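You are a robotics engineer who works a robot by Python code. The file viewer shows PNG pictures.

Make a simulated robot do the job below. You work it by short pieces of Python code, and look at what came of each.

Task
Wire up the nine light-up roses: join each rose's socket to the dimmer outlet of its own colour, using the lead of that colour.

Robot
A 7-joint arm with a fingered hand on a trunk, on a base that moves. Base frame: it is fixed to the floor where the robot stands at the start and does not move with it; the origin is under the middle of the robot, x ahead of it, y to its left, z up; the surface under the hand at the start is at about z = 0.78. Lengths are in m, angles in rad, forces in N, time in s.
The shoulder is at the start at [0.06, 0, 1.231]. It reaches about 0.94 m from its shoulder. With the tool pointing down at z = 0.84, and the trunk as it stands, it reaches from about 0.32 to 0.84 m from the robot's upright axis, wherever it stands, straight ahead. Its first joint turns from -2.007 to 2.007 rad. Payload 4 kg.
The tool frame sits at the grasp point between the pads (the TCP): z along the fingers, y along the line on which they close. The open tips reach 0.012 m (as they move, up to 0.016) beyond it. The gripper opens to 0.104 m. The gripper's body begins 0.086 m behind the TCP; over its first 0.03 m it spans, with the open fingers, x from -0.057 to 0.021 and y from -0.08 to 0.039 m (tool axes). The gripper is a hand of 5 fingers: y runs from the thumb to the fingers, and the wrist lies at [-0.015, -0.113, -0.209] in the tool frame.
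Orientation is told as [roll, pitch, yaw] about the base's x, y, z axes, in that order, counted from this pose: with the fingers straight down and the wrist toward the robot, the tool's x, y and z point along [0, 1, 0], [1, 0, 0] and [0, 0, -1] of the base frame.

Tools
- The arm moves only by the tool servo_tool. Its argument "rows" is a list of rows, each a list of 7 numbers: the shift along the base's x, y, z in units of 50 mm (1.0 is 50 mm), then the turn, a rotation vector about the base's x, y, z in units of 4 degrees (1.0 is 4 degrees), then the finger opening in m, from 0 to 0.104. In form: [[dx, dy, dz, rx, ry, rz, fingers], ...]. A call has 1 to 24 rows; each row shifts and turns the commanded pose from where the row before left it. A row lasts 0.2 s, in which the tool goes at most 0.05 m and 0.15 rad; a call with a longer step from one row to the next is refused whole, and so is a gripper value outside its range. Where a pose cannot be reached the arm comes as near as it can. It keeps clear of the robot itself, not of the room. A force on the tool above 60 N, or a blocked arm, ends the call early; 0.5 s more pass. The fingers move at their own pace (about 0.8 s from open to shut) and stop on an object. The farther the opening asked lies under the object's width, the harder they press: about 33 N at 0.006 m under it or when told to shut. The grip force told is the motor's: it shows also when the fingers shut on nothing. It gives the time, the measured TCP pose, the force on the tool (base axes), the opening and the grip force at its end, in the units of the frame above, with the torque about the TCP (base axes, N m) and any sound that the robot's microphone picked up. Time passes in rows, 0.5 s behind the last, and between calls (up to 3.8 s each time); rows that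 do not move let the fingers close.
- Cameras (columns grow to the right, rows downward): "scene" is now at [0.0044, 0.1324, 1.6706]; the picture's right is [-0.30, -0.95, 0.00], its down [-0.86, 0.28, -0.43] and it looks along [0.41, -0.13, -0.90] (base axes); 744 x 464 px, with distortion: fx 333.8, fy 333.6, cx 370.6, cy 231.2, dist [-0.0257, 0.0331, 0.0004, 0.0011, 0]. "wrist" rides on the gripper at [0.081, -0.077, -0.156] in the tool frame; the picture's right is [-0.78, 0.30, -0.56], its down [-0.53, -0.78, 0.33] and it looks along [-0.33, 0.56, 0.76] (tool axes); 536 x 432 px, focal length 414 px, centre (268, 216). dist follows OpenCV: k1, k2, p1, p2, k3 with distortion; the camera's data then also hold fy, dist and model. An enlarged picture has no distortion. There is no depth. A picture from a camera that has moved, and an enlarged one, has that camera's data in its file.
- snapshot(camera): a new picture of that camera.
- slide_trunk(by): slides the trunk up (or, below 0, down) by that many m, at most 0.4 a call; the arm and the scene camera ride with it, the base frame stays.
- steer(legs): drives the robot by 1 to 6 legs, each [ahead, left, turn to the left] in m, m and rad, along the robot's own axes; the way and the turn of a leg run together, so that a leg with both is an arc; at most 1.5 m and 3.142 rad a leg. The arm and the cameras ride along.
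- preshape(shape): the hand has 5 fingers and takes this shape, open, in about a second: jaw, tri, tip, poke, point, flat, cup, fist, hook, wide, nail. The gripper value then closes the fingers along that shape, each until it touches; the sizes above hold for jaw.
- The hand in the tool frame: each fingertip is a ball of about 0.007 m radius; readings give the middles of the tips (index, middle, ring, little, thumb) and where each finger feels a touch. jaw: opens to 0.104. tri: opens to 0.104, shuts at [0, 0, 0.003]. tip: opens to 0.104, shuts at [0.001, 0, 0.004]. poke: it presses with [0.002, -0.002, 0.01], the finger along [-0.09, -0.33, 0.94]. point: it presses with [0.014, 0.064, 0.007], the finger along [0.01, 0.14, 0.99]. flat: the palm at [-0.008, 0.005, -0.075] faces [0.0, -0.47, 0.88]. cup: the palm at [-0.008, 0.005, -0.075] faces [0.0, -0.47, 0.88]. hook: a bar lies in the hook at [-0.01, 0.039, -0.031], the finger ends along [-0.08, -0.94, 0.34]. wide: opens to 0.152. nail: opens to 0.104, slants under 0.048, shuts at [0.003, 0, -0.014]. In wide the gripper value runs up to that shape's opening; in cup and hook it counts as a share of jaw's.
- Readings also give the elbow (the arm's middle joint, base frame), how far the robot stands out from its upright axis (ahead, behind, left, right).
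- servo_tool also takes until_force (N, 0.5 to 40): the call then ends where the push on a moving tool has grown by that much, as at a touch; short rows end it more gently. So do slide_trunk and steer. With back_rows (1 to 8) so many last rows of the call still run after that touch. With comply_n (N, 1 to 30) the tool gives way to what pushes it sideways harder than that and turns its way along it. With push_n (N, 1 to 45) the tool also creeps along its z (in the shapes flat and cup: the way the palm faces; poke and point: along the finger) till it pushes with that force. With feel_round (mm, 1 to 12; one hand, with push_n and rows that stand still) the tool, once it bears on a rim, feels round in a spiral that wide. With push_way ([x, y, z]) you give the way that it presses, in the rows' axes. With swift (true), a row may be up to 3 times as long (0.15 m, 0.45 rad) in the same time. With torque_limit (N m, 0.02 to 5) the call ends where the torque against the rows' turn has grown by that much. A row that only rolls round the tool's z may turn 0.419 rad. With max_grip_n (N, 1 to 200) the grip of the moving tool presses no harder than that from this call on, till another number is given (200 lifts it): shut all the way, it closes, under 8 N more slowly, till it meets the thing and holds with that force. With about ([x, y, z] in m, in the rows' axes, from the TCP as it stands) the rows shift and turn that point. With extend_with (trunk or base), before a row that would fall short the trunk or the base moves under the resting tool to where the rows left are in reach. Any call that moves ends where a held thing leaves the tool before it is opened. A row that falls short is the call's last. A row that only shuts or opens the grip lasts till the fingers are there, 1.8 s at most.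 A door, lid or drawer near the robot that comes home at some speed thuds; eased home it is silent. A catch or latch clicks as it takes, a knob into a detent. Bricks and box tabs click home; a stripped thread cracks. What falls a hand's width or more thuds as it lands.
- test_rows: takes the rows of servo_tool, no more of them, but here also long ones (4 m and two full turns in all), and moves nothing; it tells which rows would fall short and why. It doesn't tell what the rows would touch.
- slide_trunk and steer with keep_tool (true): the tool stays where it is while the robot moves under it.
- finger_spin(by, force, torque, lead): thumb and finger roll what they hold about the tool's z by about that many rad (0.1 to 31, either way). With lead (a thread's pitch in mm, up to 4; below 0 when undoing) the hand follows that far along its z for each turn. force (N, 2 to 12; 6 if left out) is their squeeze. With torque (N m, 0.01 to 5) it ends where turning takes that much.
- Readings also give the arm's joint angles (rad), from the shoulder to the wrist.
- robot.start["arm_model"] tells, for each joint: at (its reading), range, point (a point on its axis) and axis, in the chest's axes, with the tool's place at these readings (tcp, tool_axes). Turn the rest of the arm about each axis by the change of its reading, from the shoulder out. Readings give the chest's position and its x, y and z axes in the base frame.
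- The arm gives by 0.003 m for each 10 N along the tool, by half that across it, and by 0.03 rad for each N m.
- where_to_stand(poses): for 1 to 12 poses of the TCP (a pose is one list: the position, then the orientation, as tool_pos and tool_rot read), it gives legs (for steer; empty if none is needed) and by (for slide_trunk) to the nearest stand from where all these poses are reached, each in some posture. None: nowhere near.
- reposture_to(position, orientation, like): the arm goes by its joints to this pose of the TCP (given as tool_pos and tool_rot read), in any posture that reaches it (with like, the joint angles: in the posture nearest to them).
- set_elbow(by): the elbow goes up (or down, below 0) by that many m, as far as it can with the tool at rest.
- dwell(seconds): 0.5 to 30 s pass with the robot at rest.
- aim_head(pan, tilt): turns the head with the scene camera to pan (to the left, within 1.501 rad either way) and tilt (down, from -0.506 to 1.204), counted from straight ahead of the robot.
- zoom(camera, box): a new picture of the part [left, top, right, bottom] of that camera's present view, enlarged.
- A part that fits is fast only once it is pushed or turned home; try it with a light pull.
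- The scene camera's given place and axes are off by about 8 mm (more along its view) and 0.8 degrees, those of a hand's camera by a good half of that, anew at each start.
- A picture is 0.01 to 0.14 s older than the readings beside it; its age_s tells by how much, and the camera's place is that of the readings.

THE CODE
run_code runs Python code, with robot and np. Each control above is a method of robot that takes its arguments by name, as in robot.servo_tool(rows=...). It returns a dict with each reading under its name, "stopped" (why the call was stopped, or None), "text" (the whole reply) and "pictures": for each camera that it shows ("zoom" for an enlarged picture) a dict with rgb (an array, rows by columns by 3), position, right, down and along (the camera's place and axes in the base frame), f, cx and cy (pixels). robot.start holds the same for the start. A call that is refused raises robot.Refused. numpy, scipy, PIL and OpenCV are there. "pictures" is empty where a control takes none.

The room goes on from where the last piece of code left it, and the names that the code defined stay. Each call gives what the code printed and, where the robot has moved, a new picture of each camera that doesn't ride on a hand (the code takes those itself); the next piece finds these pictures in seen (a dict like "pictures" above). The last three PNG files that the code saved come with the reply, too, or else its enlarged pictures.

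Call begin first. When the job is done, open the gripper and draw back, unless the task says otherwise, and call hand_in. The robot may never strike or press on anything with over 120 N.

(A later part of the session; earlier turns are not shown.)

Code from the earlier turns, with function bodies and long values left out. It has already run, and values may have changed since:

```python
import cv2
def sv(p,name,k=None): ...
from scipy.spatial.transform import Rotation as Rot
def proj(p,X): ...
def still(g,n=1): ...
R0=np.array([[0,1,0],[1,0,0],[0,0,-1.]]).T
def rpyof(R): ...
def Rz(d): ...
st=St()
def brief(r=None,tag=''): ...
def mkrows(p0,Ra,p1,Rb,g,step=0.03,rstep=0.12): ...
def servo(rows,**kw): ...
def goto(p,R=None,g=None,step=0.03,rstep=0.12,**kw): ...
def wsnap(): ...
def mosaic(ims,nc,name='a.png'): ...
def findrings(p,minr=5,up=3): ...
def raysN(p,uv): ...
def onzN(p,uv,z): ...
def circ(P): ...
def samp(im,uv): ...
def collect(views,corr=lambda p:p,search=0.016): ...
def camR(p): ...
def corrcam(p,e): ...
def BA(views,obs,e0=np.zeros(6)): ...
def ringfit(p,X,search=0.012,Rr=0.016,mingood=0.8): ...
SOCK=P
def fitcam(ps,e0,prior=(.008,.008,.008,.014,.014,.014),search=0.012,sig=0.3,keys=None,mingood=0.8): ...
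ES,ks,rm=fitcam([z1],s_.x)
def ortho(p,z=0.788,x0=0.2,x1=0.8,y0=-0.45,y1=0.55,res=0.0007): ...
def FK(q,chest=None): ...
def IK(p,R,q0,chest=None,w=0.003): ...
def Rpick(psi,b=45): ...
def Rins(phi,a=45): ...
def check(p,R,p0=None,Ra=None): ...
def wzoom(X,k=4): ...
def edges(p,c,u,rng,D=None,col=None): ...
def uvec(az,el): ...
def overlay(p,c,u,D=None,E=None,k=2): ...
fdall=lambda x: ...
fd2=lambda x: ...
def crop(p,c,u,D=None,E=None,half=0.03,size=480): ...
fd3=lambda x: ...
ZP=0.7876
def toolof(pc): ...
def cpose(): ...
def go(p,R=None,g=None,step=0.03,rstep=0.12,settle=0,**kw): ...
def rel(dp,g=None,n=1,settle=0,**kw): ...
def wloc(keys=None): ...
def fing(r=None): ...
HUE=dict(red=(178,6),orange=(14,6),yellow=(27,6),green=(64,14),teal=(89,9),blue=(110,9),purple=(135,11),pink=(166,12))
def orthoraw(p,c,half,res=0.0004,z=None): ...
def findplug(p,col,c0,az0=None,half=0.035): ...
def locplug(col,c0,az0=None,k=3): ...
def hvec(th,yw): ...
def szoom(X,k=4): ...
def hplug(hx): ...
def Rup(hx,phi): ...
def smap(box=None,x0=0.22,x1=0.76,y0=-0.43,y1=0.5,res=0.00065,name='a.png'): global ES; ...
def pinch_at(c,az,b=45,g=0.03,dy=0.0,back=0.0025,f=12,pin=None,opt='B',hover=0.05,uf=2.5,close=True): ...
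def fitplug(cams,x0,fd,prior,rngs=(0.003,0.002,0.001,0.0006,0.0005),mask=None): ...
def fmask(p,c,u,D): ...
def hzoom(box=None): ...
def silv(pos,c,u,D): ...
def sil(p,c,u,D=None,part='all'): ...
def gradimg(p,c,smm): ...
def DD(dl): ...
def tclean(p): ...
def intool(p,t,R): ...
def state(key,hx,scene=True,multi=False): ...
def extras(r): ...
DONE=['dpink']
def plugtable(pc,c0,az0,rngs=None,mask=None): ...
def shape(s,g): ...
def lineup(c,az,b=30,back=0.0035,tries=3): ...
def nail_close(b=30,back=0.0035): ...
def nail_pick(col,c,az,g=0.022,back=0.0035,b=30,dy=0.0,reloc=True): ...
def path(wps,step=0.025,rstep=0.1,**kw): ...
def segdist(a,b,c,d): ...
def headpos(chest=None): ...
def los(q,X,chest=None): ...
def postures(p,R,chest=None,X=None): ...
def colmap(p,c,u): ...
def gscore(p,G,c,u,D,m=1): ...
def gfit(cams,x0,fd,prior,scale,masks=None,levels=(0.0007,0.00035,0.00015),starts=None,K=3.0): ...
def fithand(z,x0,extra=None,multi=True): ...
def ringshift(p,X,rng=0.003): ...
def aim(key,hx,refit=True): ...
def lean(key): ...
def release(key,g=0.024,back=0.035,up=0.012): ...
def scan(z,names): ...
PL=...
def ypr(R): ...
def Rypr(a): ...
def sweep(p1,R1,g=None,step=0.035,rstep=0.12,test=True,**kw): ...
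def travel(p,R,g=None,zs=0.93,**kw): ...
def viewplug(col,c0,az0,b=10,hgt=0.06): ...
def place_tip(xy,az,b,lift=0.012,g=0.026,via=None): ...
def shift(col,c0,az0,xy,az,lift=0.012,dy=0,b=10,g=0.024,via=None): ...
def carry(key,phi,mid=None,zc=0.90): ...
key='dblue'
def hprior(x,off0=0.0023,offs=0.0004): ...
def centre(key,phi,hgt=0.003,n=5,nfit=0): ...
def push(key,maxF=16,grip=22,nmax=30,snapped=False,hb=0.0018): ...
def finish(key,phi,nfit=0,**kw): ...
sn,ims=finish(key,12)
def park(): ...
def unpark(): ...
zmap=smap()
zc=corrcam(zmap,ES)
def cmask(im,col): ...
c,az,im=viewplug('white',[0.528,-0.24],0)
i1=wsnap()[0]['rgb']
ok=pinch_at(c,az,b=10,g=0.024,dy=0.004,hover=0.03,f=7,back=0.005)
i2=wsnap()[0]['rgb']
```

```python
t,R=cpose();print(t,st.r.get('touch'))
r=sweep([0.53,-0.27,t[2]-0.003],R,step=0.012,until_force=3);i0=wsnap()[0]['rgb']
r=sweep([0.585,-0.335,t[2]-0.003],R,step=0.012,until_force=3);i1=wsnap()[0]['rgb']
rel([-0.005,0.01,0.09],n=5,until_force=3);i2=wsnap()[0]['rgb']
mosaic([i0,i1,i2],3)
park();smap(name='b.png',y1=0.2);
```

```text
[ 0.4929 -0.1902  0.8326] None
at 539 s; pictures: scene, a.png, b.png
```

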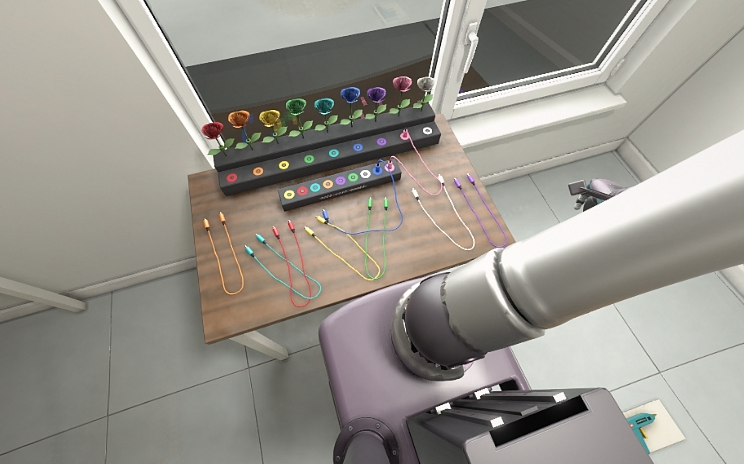

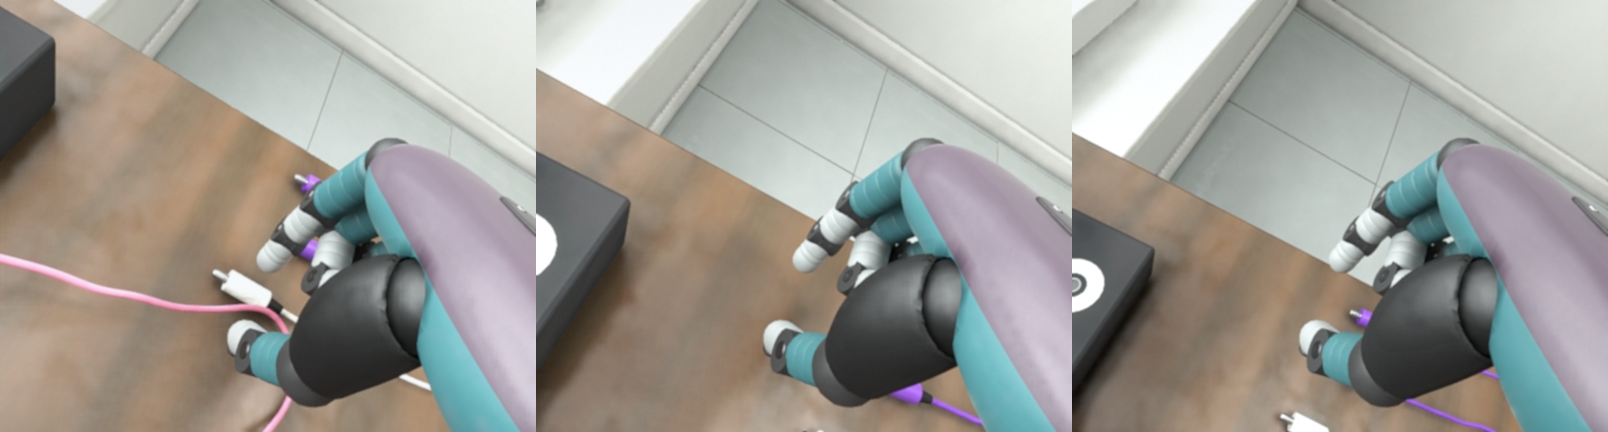

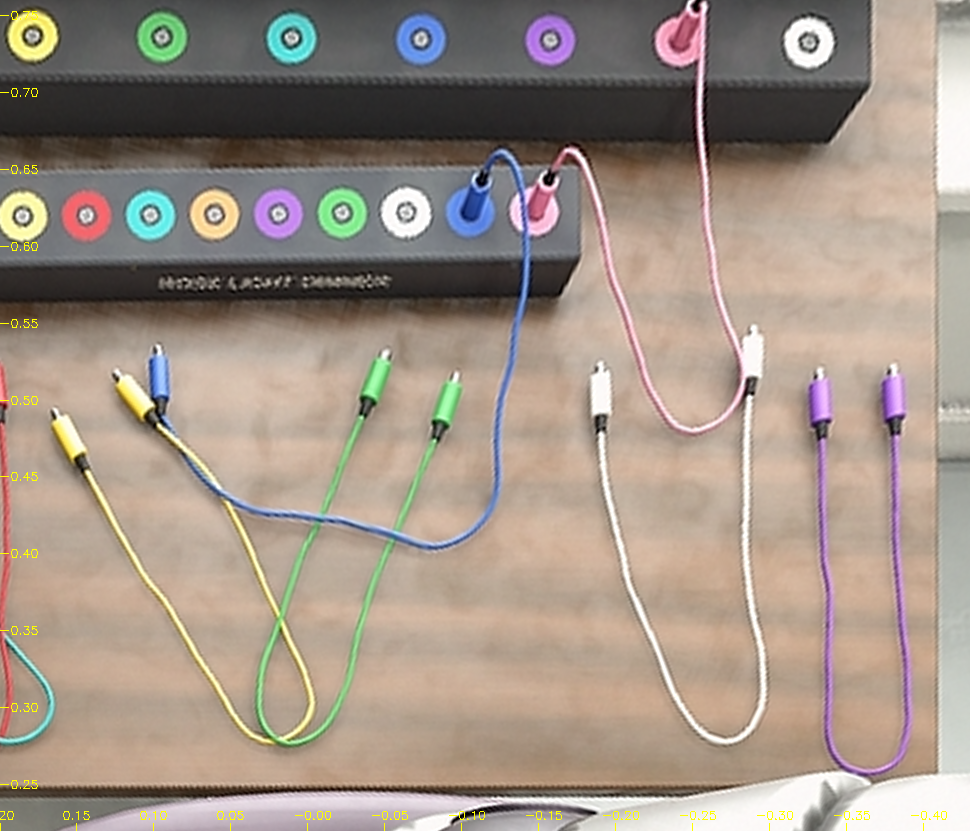

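```python
unpark()
ok,ims=shift('white',[0.502,-0.19],0,[0.455,-0.18],0,lift=0.006);print(ok)
if ok:
    rel([0,0,0.02]);shape('nail',0.04)
    c,az,im=viewplug('white',[0.455,-0.18],0,30);ims=[im,wsnap()[0]['rgb']]
    ok,i2=nail_pick('white',c,az,reloc=False,g=0.021,back=0.003);print(ok);ims+=i2
mosaic(ims,2)
```

```text
plug white [ 0.5008 -0.1889  0.7876] az 1.7 inl 43.1 seed [ 0.5008 -0.1898] 1.4 area 324 rings 0
down at [1.0227 1.6552 2.5543] []
op 0.0231 gf 0.0 idx [0.0003, 0.0182, 0.0037] th [0.0, -0.0199, 0.0032] touch [None, None, None, None, [-0.0055, -0.0222, 0.0115]]
op 0.0012 gf 6.6 idx [0.0008, 0.01, 0.0045] th [0.0004, -0.0105, 0.0038] touch [[0.0007, 0.0051, 0.0058], None, None, None, [-0.0005, -0.007, 0.0062]]
op 0.001 gf 7.4 idx [0.0008, 0.01, 0.0045] th [0.0004, -0.0105, 0.0038] touch [[0.0011, 0.0059, 0.0059], None, None, None, [-0.0005, -0.006, 0.0066]]
True
plug white [ 0.4542 -0.1803  0.7876] az 4.3 inl 43.0 seed [ 0.4554 -0.1811] 2.7 area 330 rings 0
down at [-14.4811  10.2053  58.3707] []
op 0.0201 gf 0.1 idx [0.0027, 0.0187, -0.013] th [0.0019, -0.0183, -0.0141] touch None
False
at 570 s; pictures: scene, a.png
```

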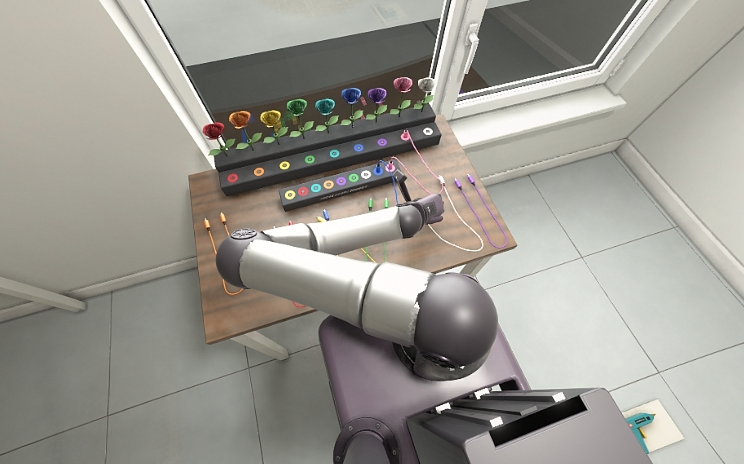

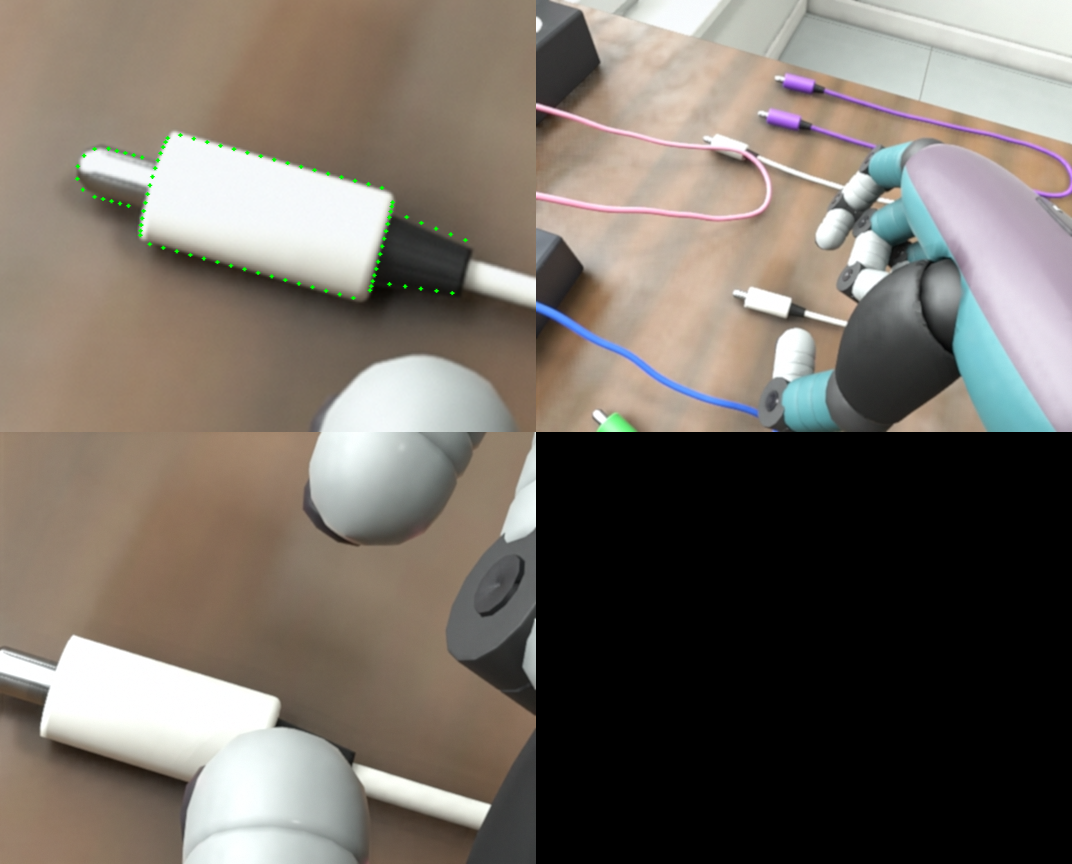

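```python
print(st.r['text'])
t,R=cpose();check(t+[0.0145,-0.01,-0.056],R)
```

```text
time: 569.8
tool_pos: [0.4425, -0.1701, 0.8313]
tool_rot: [0.521, -0.002, -1.546]
wrist_force: [-0.3, 1.1, 0.0]
torque: [0.04, 0.01, -0.01]
opening: 0.0201
finger_force: 0.1
shape: nail
fingertips: [[0.0027, 0.0187, -0.013], [-0.0093, -0.0041, -0.0481], [-0.0251, -0.0068, -0.0541], [-0.0378, -0.0083, -0.0612], [0.0019, -0.0183, -0.0141]]
joint angles: [-0.887, 1.857, -0.911, 2.087, 2.862, 0.539, -0.169]
elbow: [0.2718, 0.2587, 1.1369]
joints allow a turn about the tool's z of: [4.363, 0.0]
trunk travel left (down, up): [-0.816, 0.174]
robot x, y, heading: [-0.0008, -0.002, -0.001]
stands out: [0.449, 0.276, 0.336, 0.276]
chest position: [0.0012, 0.0012, 1.2358]
chest axes: [[1.0, 0.0, -0.0012], [0.0, 1.0, -0.0012], [0.0012, 0.0012, 1.0]]
head pan, tilt: [-0.311, 1.124]
would fall short: row 1 (row 1: the arm would meet the robot's body; short by 0.057 m and 0.0 rad; another posture of the arm reaches the last pose; with extend_with the robot looks for a place from which the rows are in reach)
fingertips at the last pose, as now bent (base frame): [[0.452, -0.199, 0.79], [0.424, -0.178, 0.813], [0.406, -0.175, 0.812], [0.393, -0.175, 0.811], [0.45, -0.163, 0.79]]
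at 570 s; pictures: scene
```

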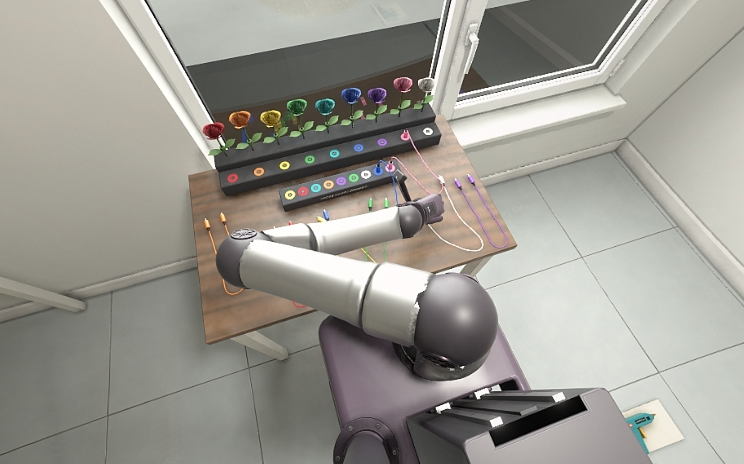

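```python
r=rel([0,0,0.02],n=2,until_force=3);brief()
r=rel([0,0,0.15],n=5);brief()
def repost(p,R,like):
    q,e=IK(np.array(p,float),R,like);print('want',q,round(e,4),'elbow',FK(q)[2][3])
    st.r=robot.reposture_to(position=list(map(float,p)),orientation=list(map(float,rpyof(R))),like=list(map(float,q)));brief()
repost([0.44,-0.17,1.02],Rpick(0,30),[0.2,1.0,0,2.0,0.5,-0.9,1.1])
```

```text
t 571.0 p [0.4417, -0.17, 0.8506] rot [0.52, -0.002, -1.547] F [-0.4, 0.5, -0.7] op 0.0201 gf 0.0 q [-0.904, 1.843, -0.949, 2.124, 2.789, 0.567, -0.112] 
 t 572.6 p [0.4398, -0.1709, 1.0011] rot [0.52, -0.002, -1.547] F [0.1, 0.1, 0.7] op 0.0201 gf 0.1 q [-0.904, 1.485, -1.29, 2.34, 2.292, 0.648, -0.07] 
want [ 0.0605  0.5699 -0.1712  2.3413  0.9354 -0.5814  0.5777] 0.0001 elbow [ 0.2479 -0.0091  1.5324]
 t 576.2 p [0.4397, -0.1697, 1.0207] rot [0.522, 0.0, -1.573] F [0.3, -0.4, 0.7] op 0.0201 gf 0.0 q [0.044, 0.559, -0.183, 2.349, 0.942, -0.578, 0.578]
at 576 s; pictures: scene
```

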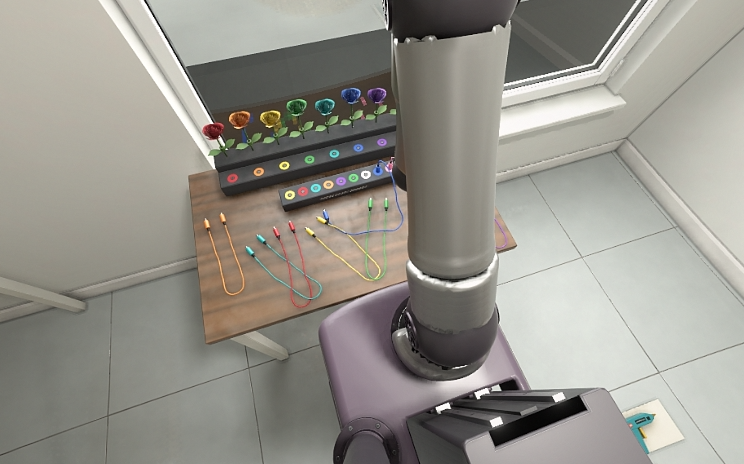

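```python
def go(p,R=None,g=None,step=0.03,rstep=0.12,settle=0,**kw):
    p0,Ra=cpose()
    if R is None:R=Ra
    if g is None:g=st.g
    rows=mkrows(p0,Ra,p,R,g,step,rstep)+still(g,settle)
    for i in range(0,len(rows),24):
        r=servo(rows[i:i+24],**kw)
        if r['stopped']: print('STOPPED',r['stopped']);return r
    if np.linalg.norm(np.array(r['tool_pos'])-p)>0.007: brief();raise RuntimeError('fell short')
    return r
def tidy():
    q=st.r['joint angles']
    if q[5]>-0.15 or abs(q[4])>2.0:
        st.r=robot.set_elbow(by=0.3);print('elbow up',q,'->',st.r['joint angles'])
c,az,im=viewplug('white',[0.454,-0.18],0.07,30);brief();ims=[im]
ok,i2=nail_pick('white',c,az,reloc=False,g=0.021,back=0.003);print(ok);ims+=i2
def twoview(key):
    st.th0=np.radians(29.5);st.thsig=0.05;st.hx,t,R,err,ims=state(key,st.hx,multi=True);st.th0=st.hx[3];st.thsig=0.01;return ims
if ok:
    key='dwhite';carry(key,12,mid=[0.52,-0.10,0.92]);ims+=twoview(key)
mosaic(ims,3)
```

```text
plug white [ 0.453  -0.1796  0.7876] az 3.2 inl 37.2 seed [ 0.4545 -0.1804] 2.3 area 337 rings 0
 t 578.5 p [0.435, -0.1665, 0.8483] rot [0.519, 0.006, -1.505] F [-0.25, -0.07, -0.18] op 0.0411 gf 0.2 q [0.183, 1.187, -0.052, 2.15, 0.576, -0.929, 0.972] 
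down at [ 0.9774  0.663  -0.7064] []
op 0.0216 gf 0.2 idx [0.0025, 0.0182, -0.0143] th [0.0019, -0.0175, -0.0151] touch None
lineup: along 0.4 left -0.1 yaw -0.6 score 49.2
op 0.0064 gf 12.0 idx [0.0047, 0.0088, -0.0144] th [0.0022, -0.0121, -0.0158] touch [[0.005, 0.0049, -0.0122], None, None, None, [0.0035, -0.0073, -0.0132]]
inhand c [  5.7  -1.2 -11.2] th 29.8 yw -3.7 dl 0.01 tip [24.9 -2.7 -0.2] score 26.5 prior [-0.  -0.  -0.7 -0.4  0.1]
True
op 0.006 gf 12.2 idx [0.0047, 0.0088, -0.0144] th [0.0031, -0.0112, -0.015] touch [[0.0047, 0.0041, -0.0103], None, None, None, [0.0044, -0.0067, -0.0126]]
op 0.0062 gf 11.9 idx [0.0056, 0.0087, -0.0127] th [0.0036, -0.0117, -0.0143] touch [[0.0052, 0.0053, -0.0106], None, None, None, [0.0043, -0.0068, -0.0125]]
 t 599.5 p [0.6029, -0.0688, 0.8578] rot [-1.051, -0.058, 0.213] F [-0.1, -0.35, -0.36] op 0.0062 gf 11.9 q [-0.979, 1.758, -0.929, 1.651, 1.176, -0.298, -0.604] 
inhand c [  6.9  -0.7 -10.1] th 25.6 yw 4.2 dl -0.03 tip [26.8  1.  -0.6] score 36.2 prior [-0.2 -0.6  0.7 -1.4 -0.2]
tip-socket mm [ 4.3  0.8 13.2] axis [ 0.115  0.099 -0.988] rings 6 0.22 17
at 600 s; pictures: scene, a.png
```

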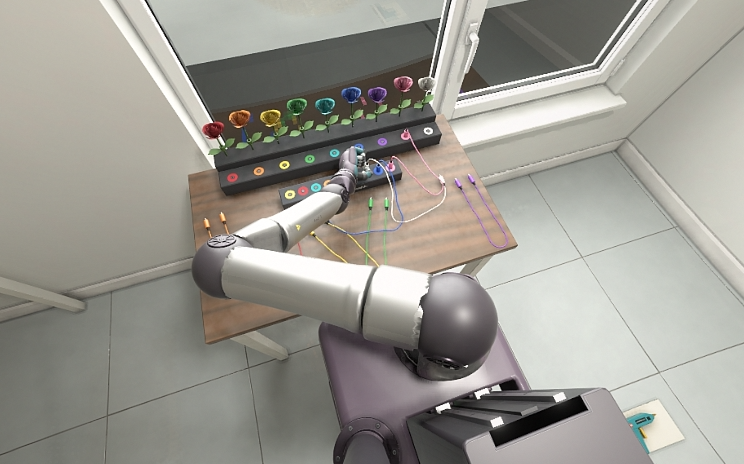

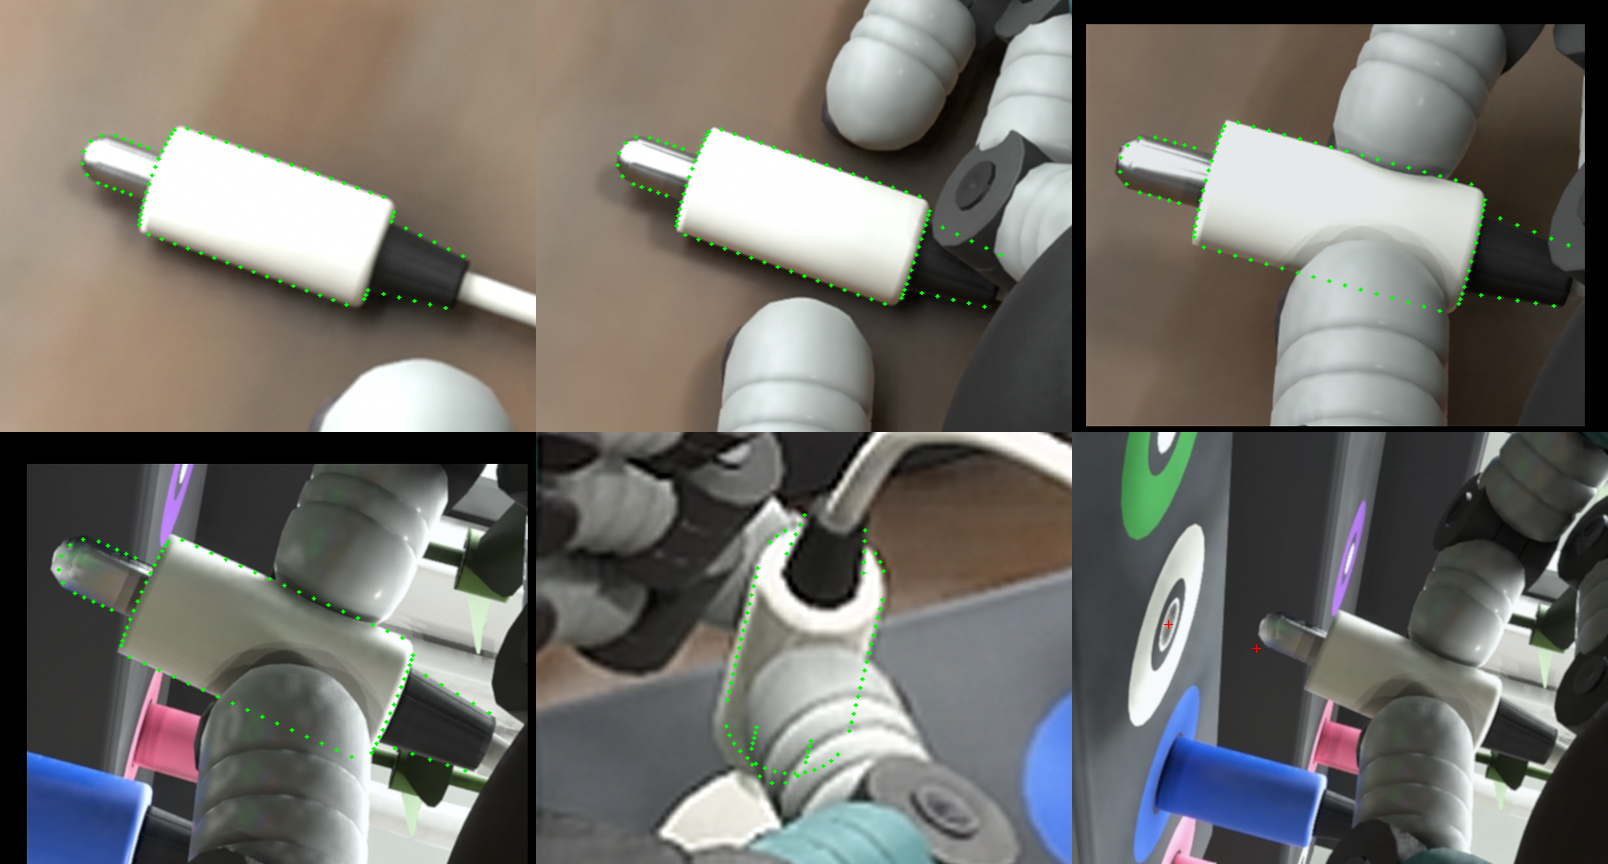

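```python
st.th0=np.radians(21);st.thsig=0.15
x=st.hx.copy();x[3]=np.radians(20);x[:3]+=[0.0005,-0.0005,-0.001]
st.hx,t,R,err,ims=state(key,x,multi=True);fing();mosaic(ims,3)
```

```text
inhand c [  7.4  -1.  -10.7] th 21.5 yw 2.4 dl -0.01 tip [28.1 -0.  -2.6] score 41.5 prior [-0.5 -1.9  0.4  0.1 -0.1]
tip-socket mm [ 2.9  2.9 13.1] axis [ 0.069  0.162 -0.984] rings 6 0.23 17
op 0.0062 gf 11.9 idx [0.0056, 0.0087, -0.0127] th [0.0036, -0.0117, -0.0143] touch [[0.0052, 0.0053, -0.0106], None, None, None, [0.0043, -0.0068, -0.0125]]
at 600 s; pictures: a.png
```

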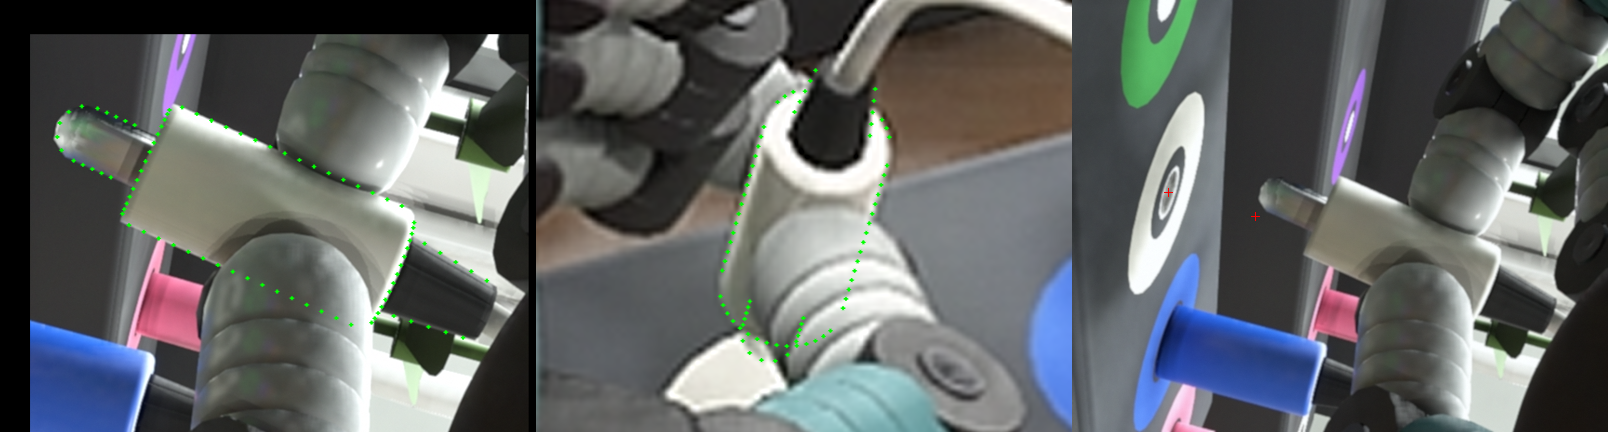

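```python
THMIN=np.radians(27)
def Rup(hx,phi):
    hx=hx.copy();hx[3]=max(hx[3],THMIN)
    tip,u=hplug(hx);R=Rins(phi,90-np.degrees(hx[3]));a=R@u;b=np.array([0,0,-1.]);v=np.cross(a,b)
    return Rot.from_rotvec(v/np.linalg.norm(v)*np.arcsin(np.linalg.norm(v))).as_matrix()@R if np.linalg.norm(v)>1e-9 else R
def push(key,maxF=16,grip=22,nmax=30,snapped=False,hb=0.0018,first=True):
    t,R=cpose();h=-R[:,2].copy();h[2]=0;h/=np.linalg.norm(h)
    extra=0.024*max(0,THMIN-st.hx[3]) if first else 0
    servo(still(0.0,1),max_grip_n=grip);F=np.zeros(3);log=[];z0=st.r['tool_pos'][2];k=-1;sh=0
    for i in range(nmax):
        ds=min(0.0003+extra/4,hb+extra-sh) if (F[2]>2.3 and not snapped) else 0;sh+=ds
        r=rel(h*ds+[0,0,-0.001],settle=2)
        F=np.array(r.get('mean force',r['wrist_force']));log.append('%.1f:(%.1f %.1f %.1f)%s'%((r['tool_pos'][2]-z0)*1000,F@h,F@R[:,1],F[2],'*'+str(r['heard']) if 'heard' in r else ''))
        if 'heard' in r and 'snap' in str(r['heard']): snapped=True;k=i
        if r['stopped'] or not r.get('touch'): print('STOP',r['stopped']);break
        if F[2]>maxF or (snapped and i>k and F[2]>11): break
    print(' '.join(log));fing();return snapped
st.th0=st.hx[3];st.thsig=0.015
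err,ims=centre(key,12,hgt=0.005,n=2)
st.thsig=0.05;st.hx,t,R,err,i2=state(key,st.hx,multi=True);st.th0=st.hx[3];st.thsig=0.01
sn,ims=finish(key,12);print(sn);mosaic(i2+ims,3)
```

```text
tip-socket mm [ 2.6  3.3 13.2] axis [ 0.07   0.159 -0.985] ringshift mm [-0.4 -1.1] q 0.51
tip-socket mm [-0.9  0.9  5. ] axis [-0.015  0.097 -0.995] ringshift mm [ 0.7 -0.6] q 0.51
inhand c [  7.3  -1.  -10.7] th 21.8 yw 2.2 dl 0.01 tip [27.9 -0.2 -2.4] score 37.5 prior [-0.2  0.1  0.4  0.1  0.1]
tip-socket mm [-0.8  0.4  5.2] axis [-0.018  0.093 -0.996] rings 7 0.23 14
tip-socket mm [-1.   0.6  5.2] axis [-0.018  0.091 -0.996] ringshift mm [ 0.7 -0.6] q 0.5
tip-socket mm [0.2 0.1 4.4] axis [-0.018  0.094 -0.995] ringshift mm [ 0.2 -1.1] q 0.51
-0.2:(-0.1 0.2 -0.1) -1.4:(0.1 -0.0 0.2) -2.5:(0.3 -0.1 0.4) -2.3:(-0.2 -0.2 0.2) -3.2:(0.0 -0.1 -0.2) -4.5:(-0.0 -0.2 -0.3) -6.0:(0.6 0.1 0.6) -7.0:(-0.0 0.6 1.4) -9.1:(-0.7 1.0 2.4) -9.6:(-1.0 1.0 3.5) -10.1:(-1.8 1.1 5.0) -10.1:(-2.0 1.7 5.1) -10.6:(-1.4 0.6 6.9) -11.3:(-1.5 1.3 7.7) -11.4:(-1.9 1.0 8.2) -12.0:(-1.2 1.1 9.0) -12.4:(-0.2 0.0 10.2) -13.4:(-0.1 -0.6 11.9) -16.6:(0.2 -0.4 10.0)*snap -16.8:(-0.7 -0.8 8.9) -17.0:(-0.3 -0.9 11.6)
op 0.0055 gf 22.3 idx [0.004, 0.0087, -0.0139] th [0.0022, -0.0099, -0.0159] touch [[0.0015, 0.0057, -0.011], None, None, None, [0.0017, -0.007, -0.0122]]
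pull [5.4, 3.69, 2.14, 1.22, -2.08]
withdrawn None None
True
at 625 s; pictures: scene, a.png
```

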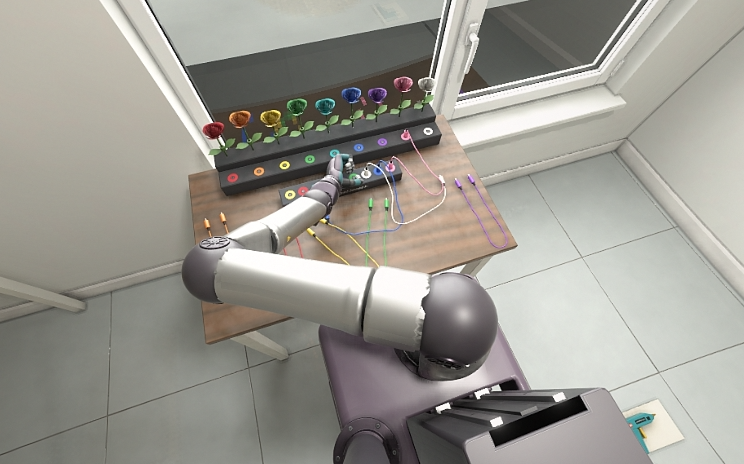

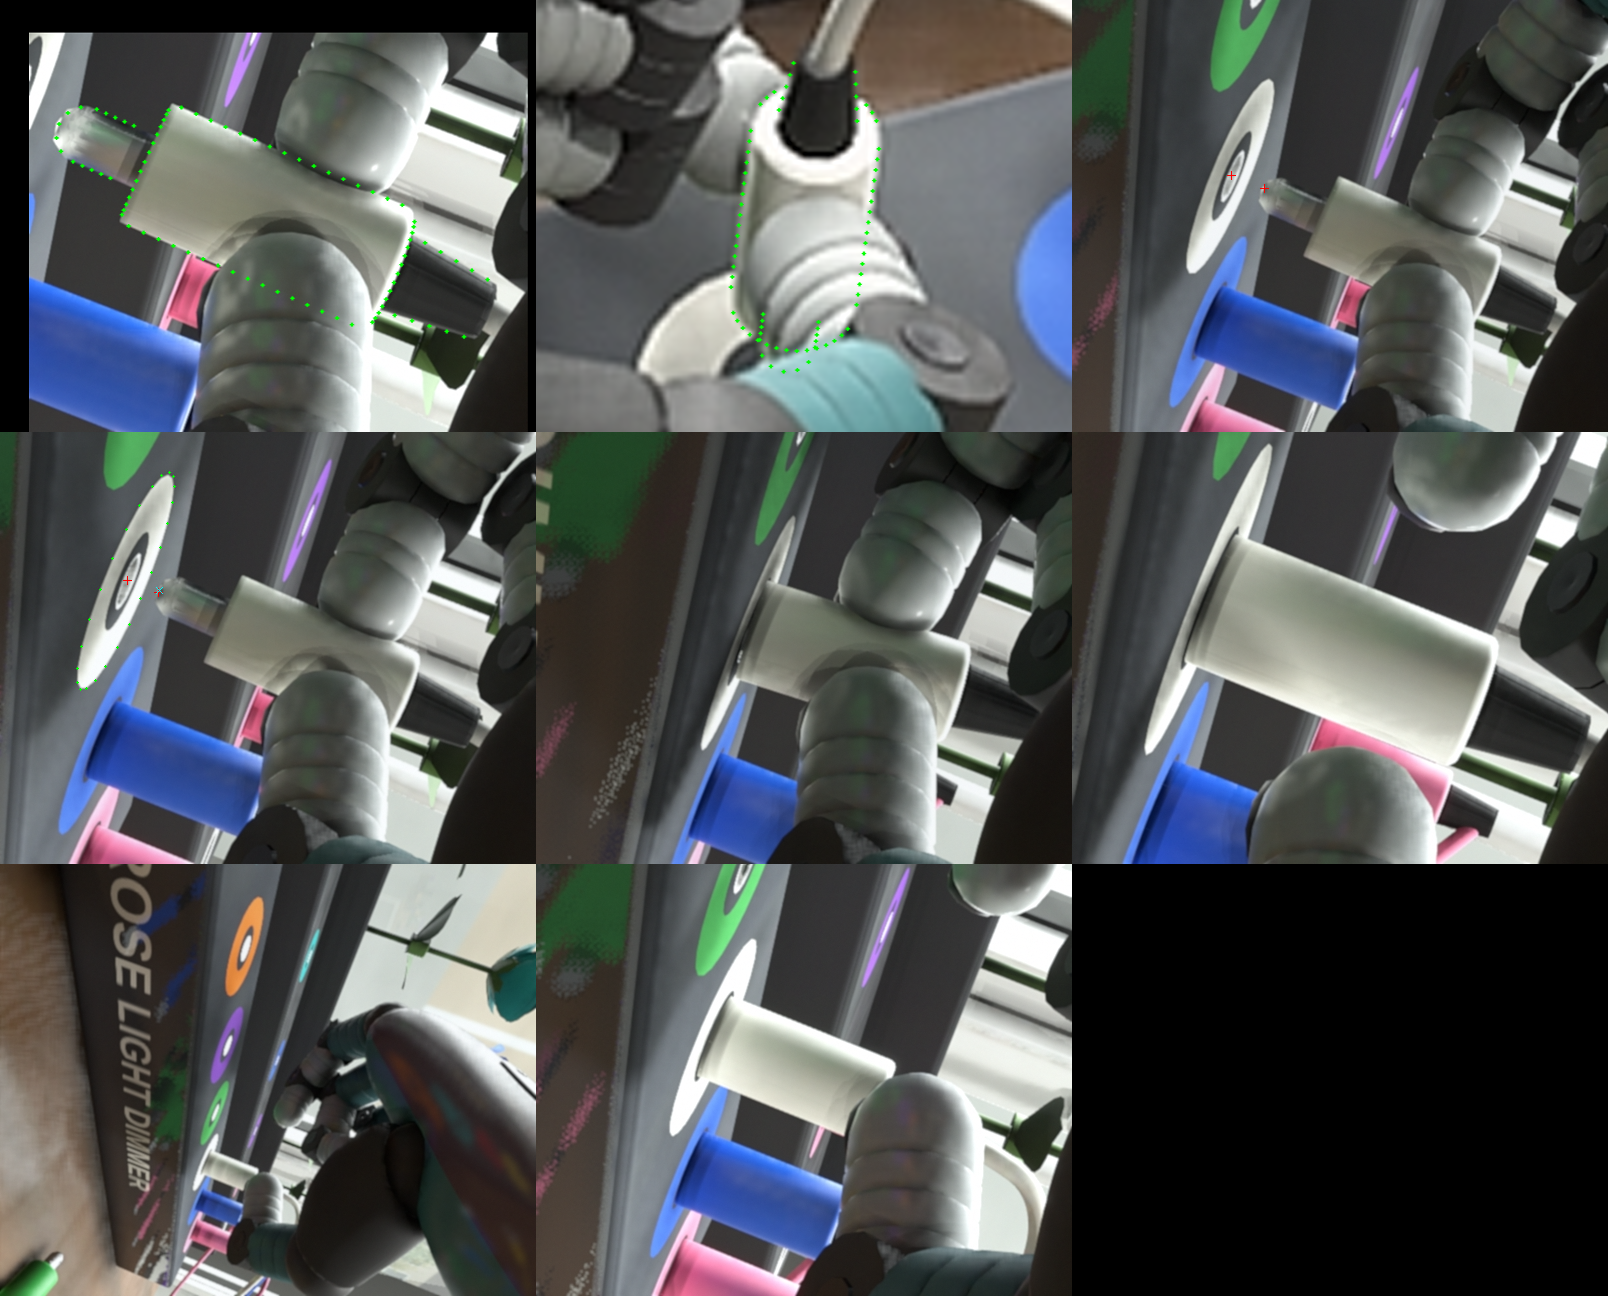

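```python
park();zmap=smap(y1=0.25);sv(szoom([0.55,-0.2,0.8],3.5),'b.png',1.5)
```

```text
at 639 s; pictures: scene, a.png, b.png
```

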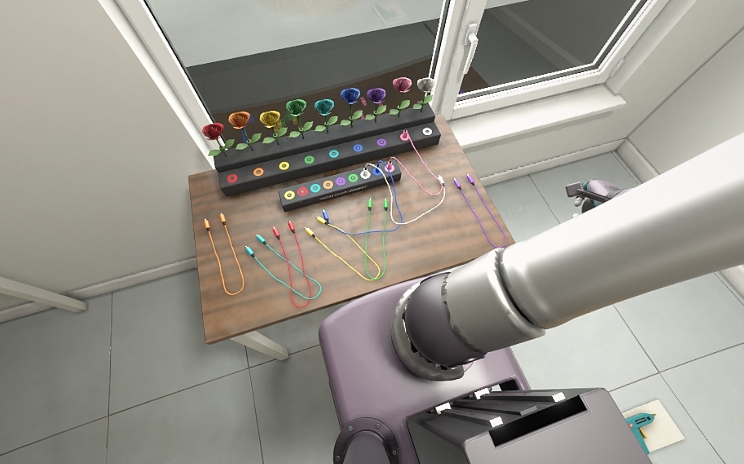

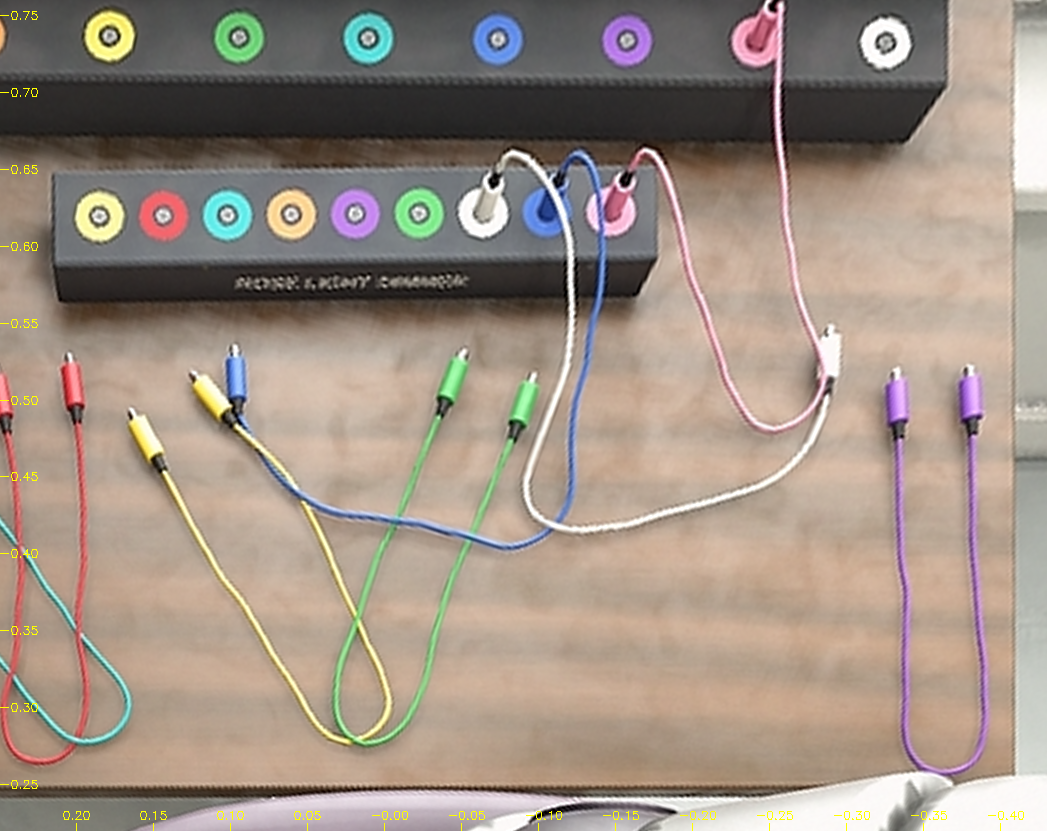

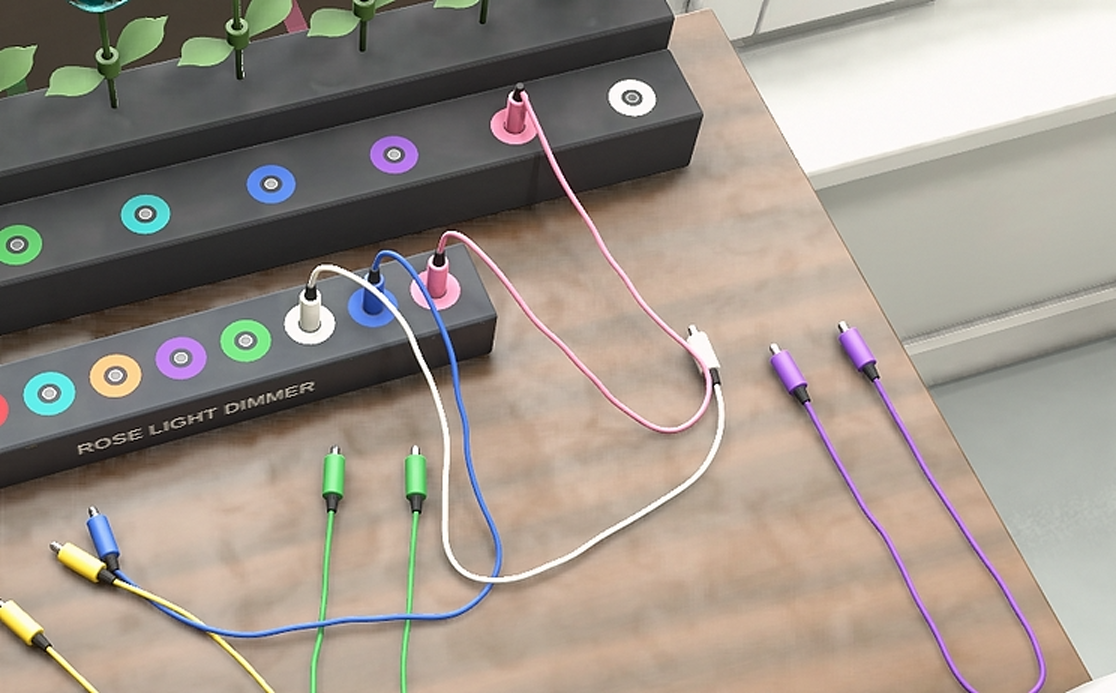

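```python
unpark();shape('tip',0.04)
c,az,im=viewplug('white',[0.528,-0.288],-0.03,hgt=0.08);tidy();i1=wsnap()[0]['rgb']
ok=pinch_at(c,az,b=10,g=0.022,dy=-0.003,hover=0.07,f=7,back=0.0);i2=wsnap()[0]['rgb']
mosaic([im,i1,i2],3)
```

```text
plug white [ 0.5261 -0.2892  0.7876] az -3.1 inl 36.1 seed [ 0.5271 -0.2902] 3.6 area 315 rings 0
elbow up [-0.12, 1.23, -0.635, 1.717, 2.55, -0.086, -0.962] -> [0.293, 1.079, -0.105, 1.716, 1.534, -0.473, -0.293]
down at [-1.5244 -0.8251  2.0471] []
op 0.021 gf 0.1 idx [0.0, 0.0168, 0.0044] th [-0.0011, -0.0186, 0.0021] touch None
op 0.0059 gf 7.0 idx [0.0011, 0.0084, 0.0037] th [-0.0001, -0.012, 0.0028] touch [[0.0011, 0.0046, 0.0061], None, None, None, [-0.0013, -0.0071, 0.0049]]
at 659 s; pictures: scene, a.png
```

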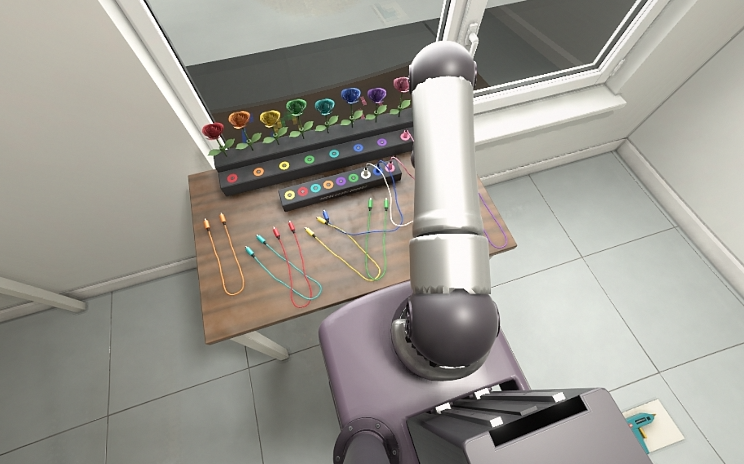

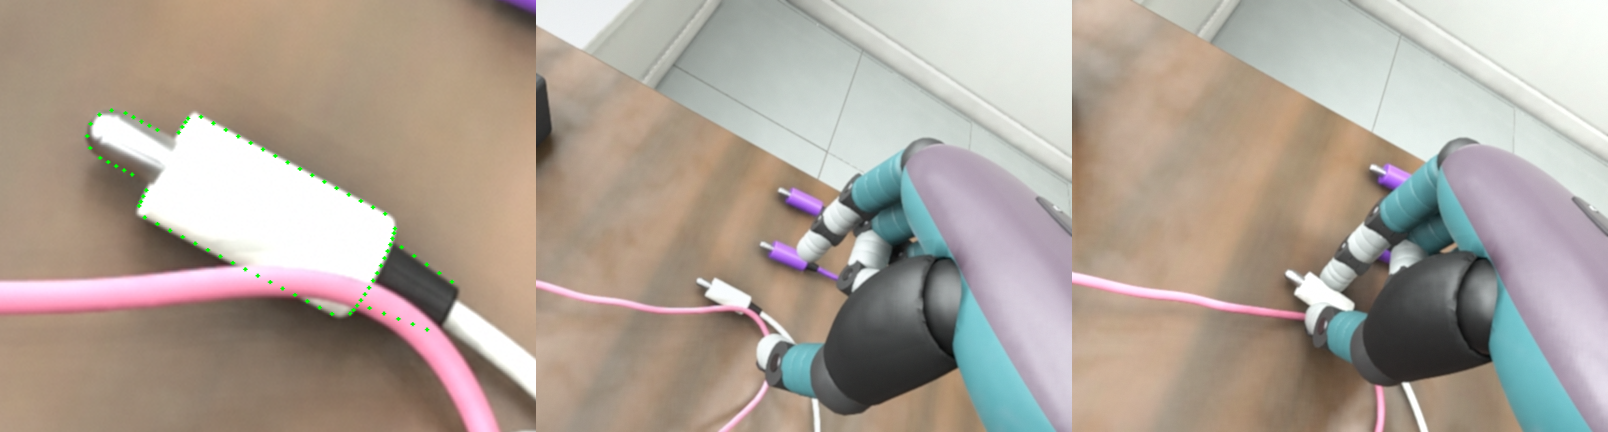

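```python
ok=place_tip([0.605,-0.32],np.radians(-8),10,lift=0.014);ims=[wsnap()[0]['rgb']]
if ok:
    rel([-0.01,0,0.02]);shape('nail',0.04)
    c,az,im=viewplug('white',[0.605,-0.32],np.radians(-8),30);tidy();ims+=[im,wsnap()[0]['rgb']]
mosaic(ims,3)
```

```text
op 0.0058 gf 6.9 idx [0.0011, 0.0084, 0.0037] th [-0.0019, -0.0118, 0.0028] touch [[0.0013, 0.0044, 0.0054], None, None, None, [-0.0021, -0.0074, 0.0054]]
plug white [ 0.6074 -0.3185  0.7876] az -16.0 inl 37.6 seed [ 0.6087 -0.3194] -16.1 area 322 rings 1
at 672 s; pictures: scene, a.png
```

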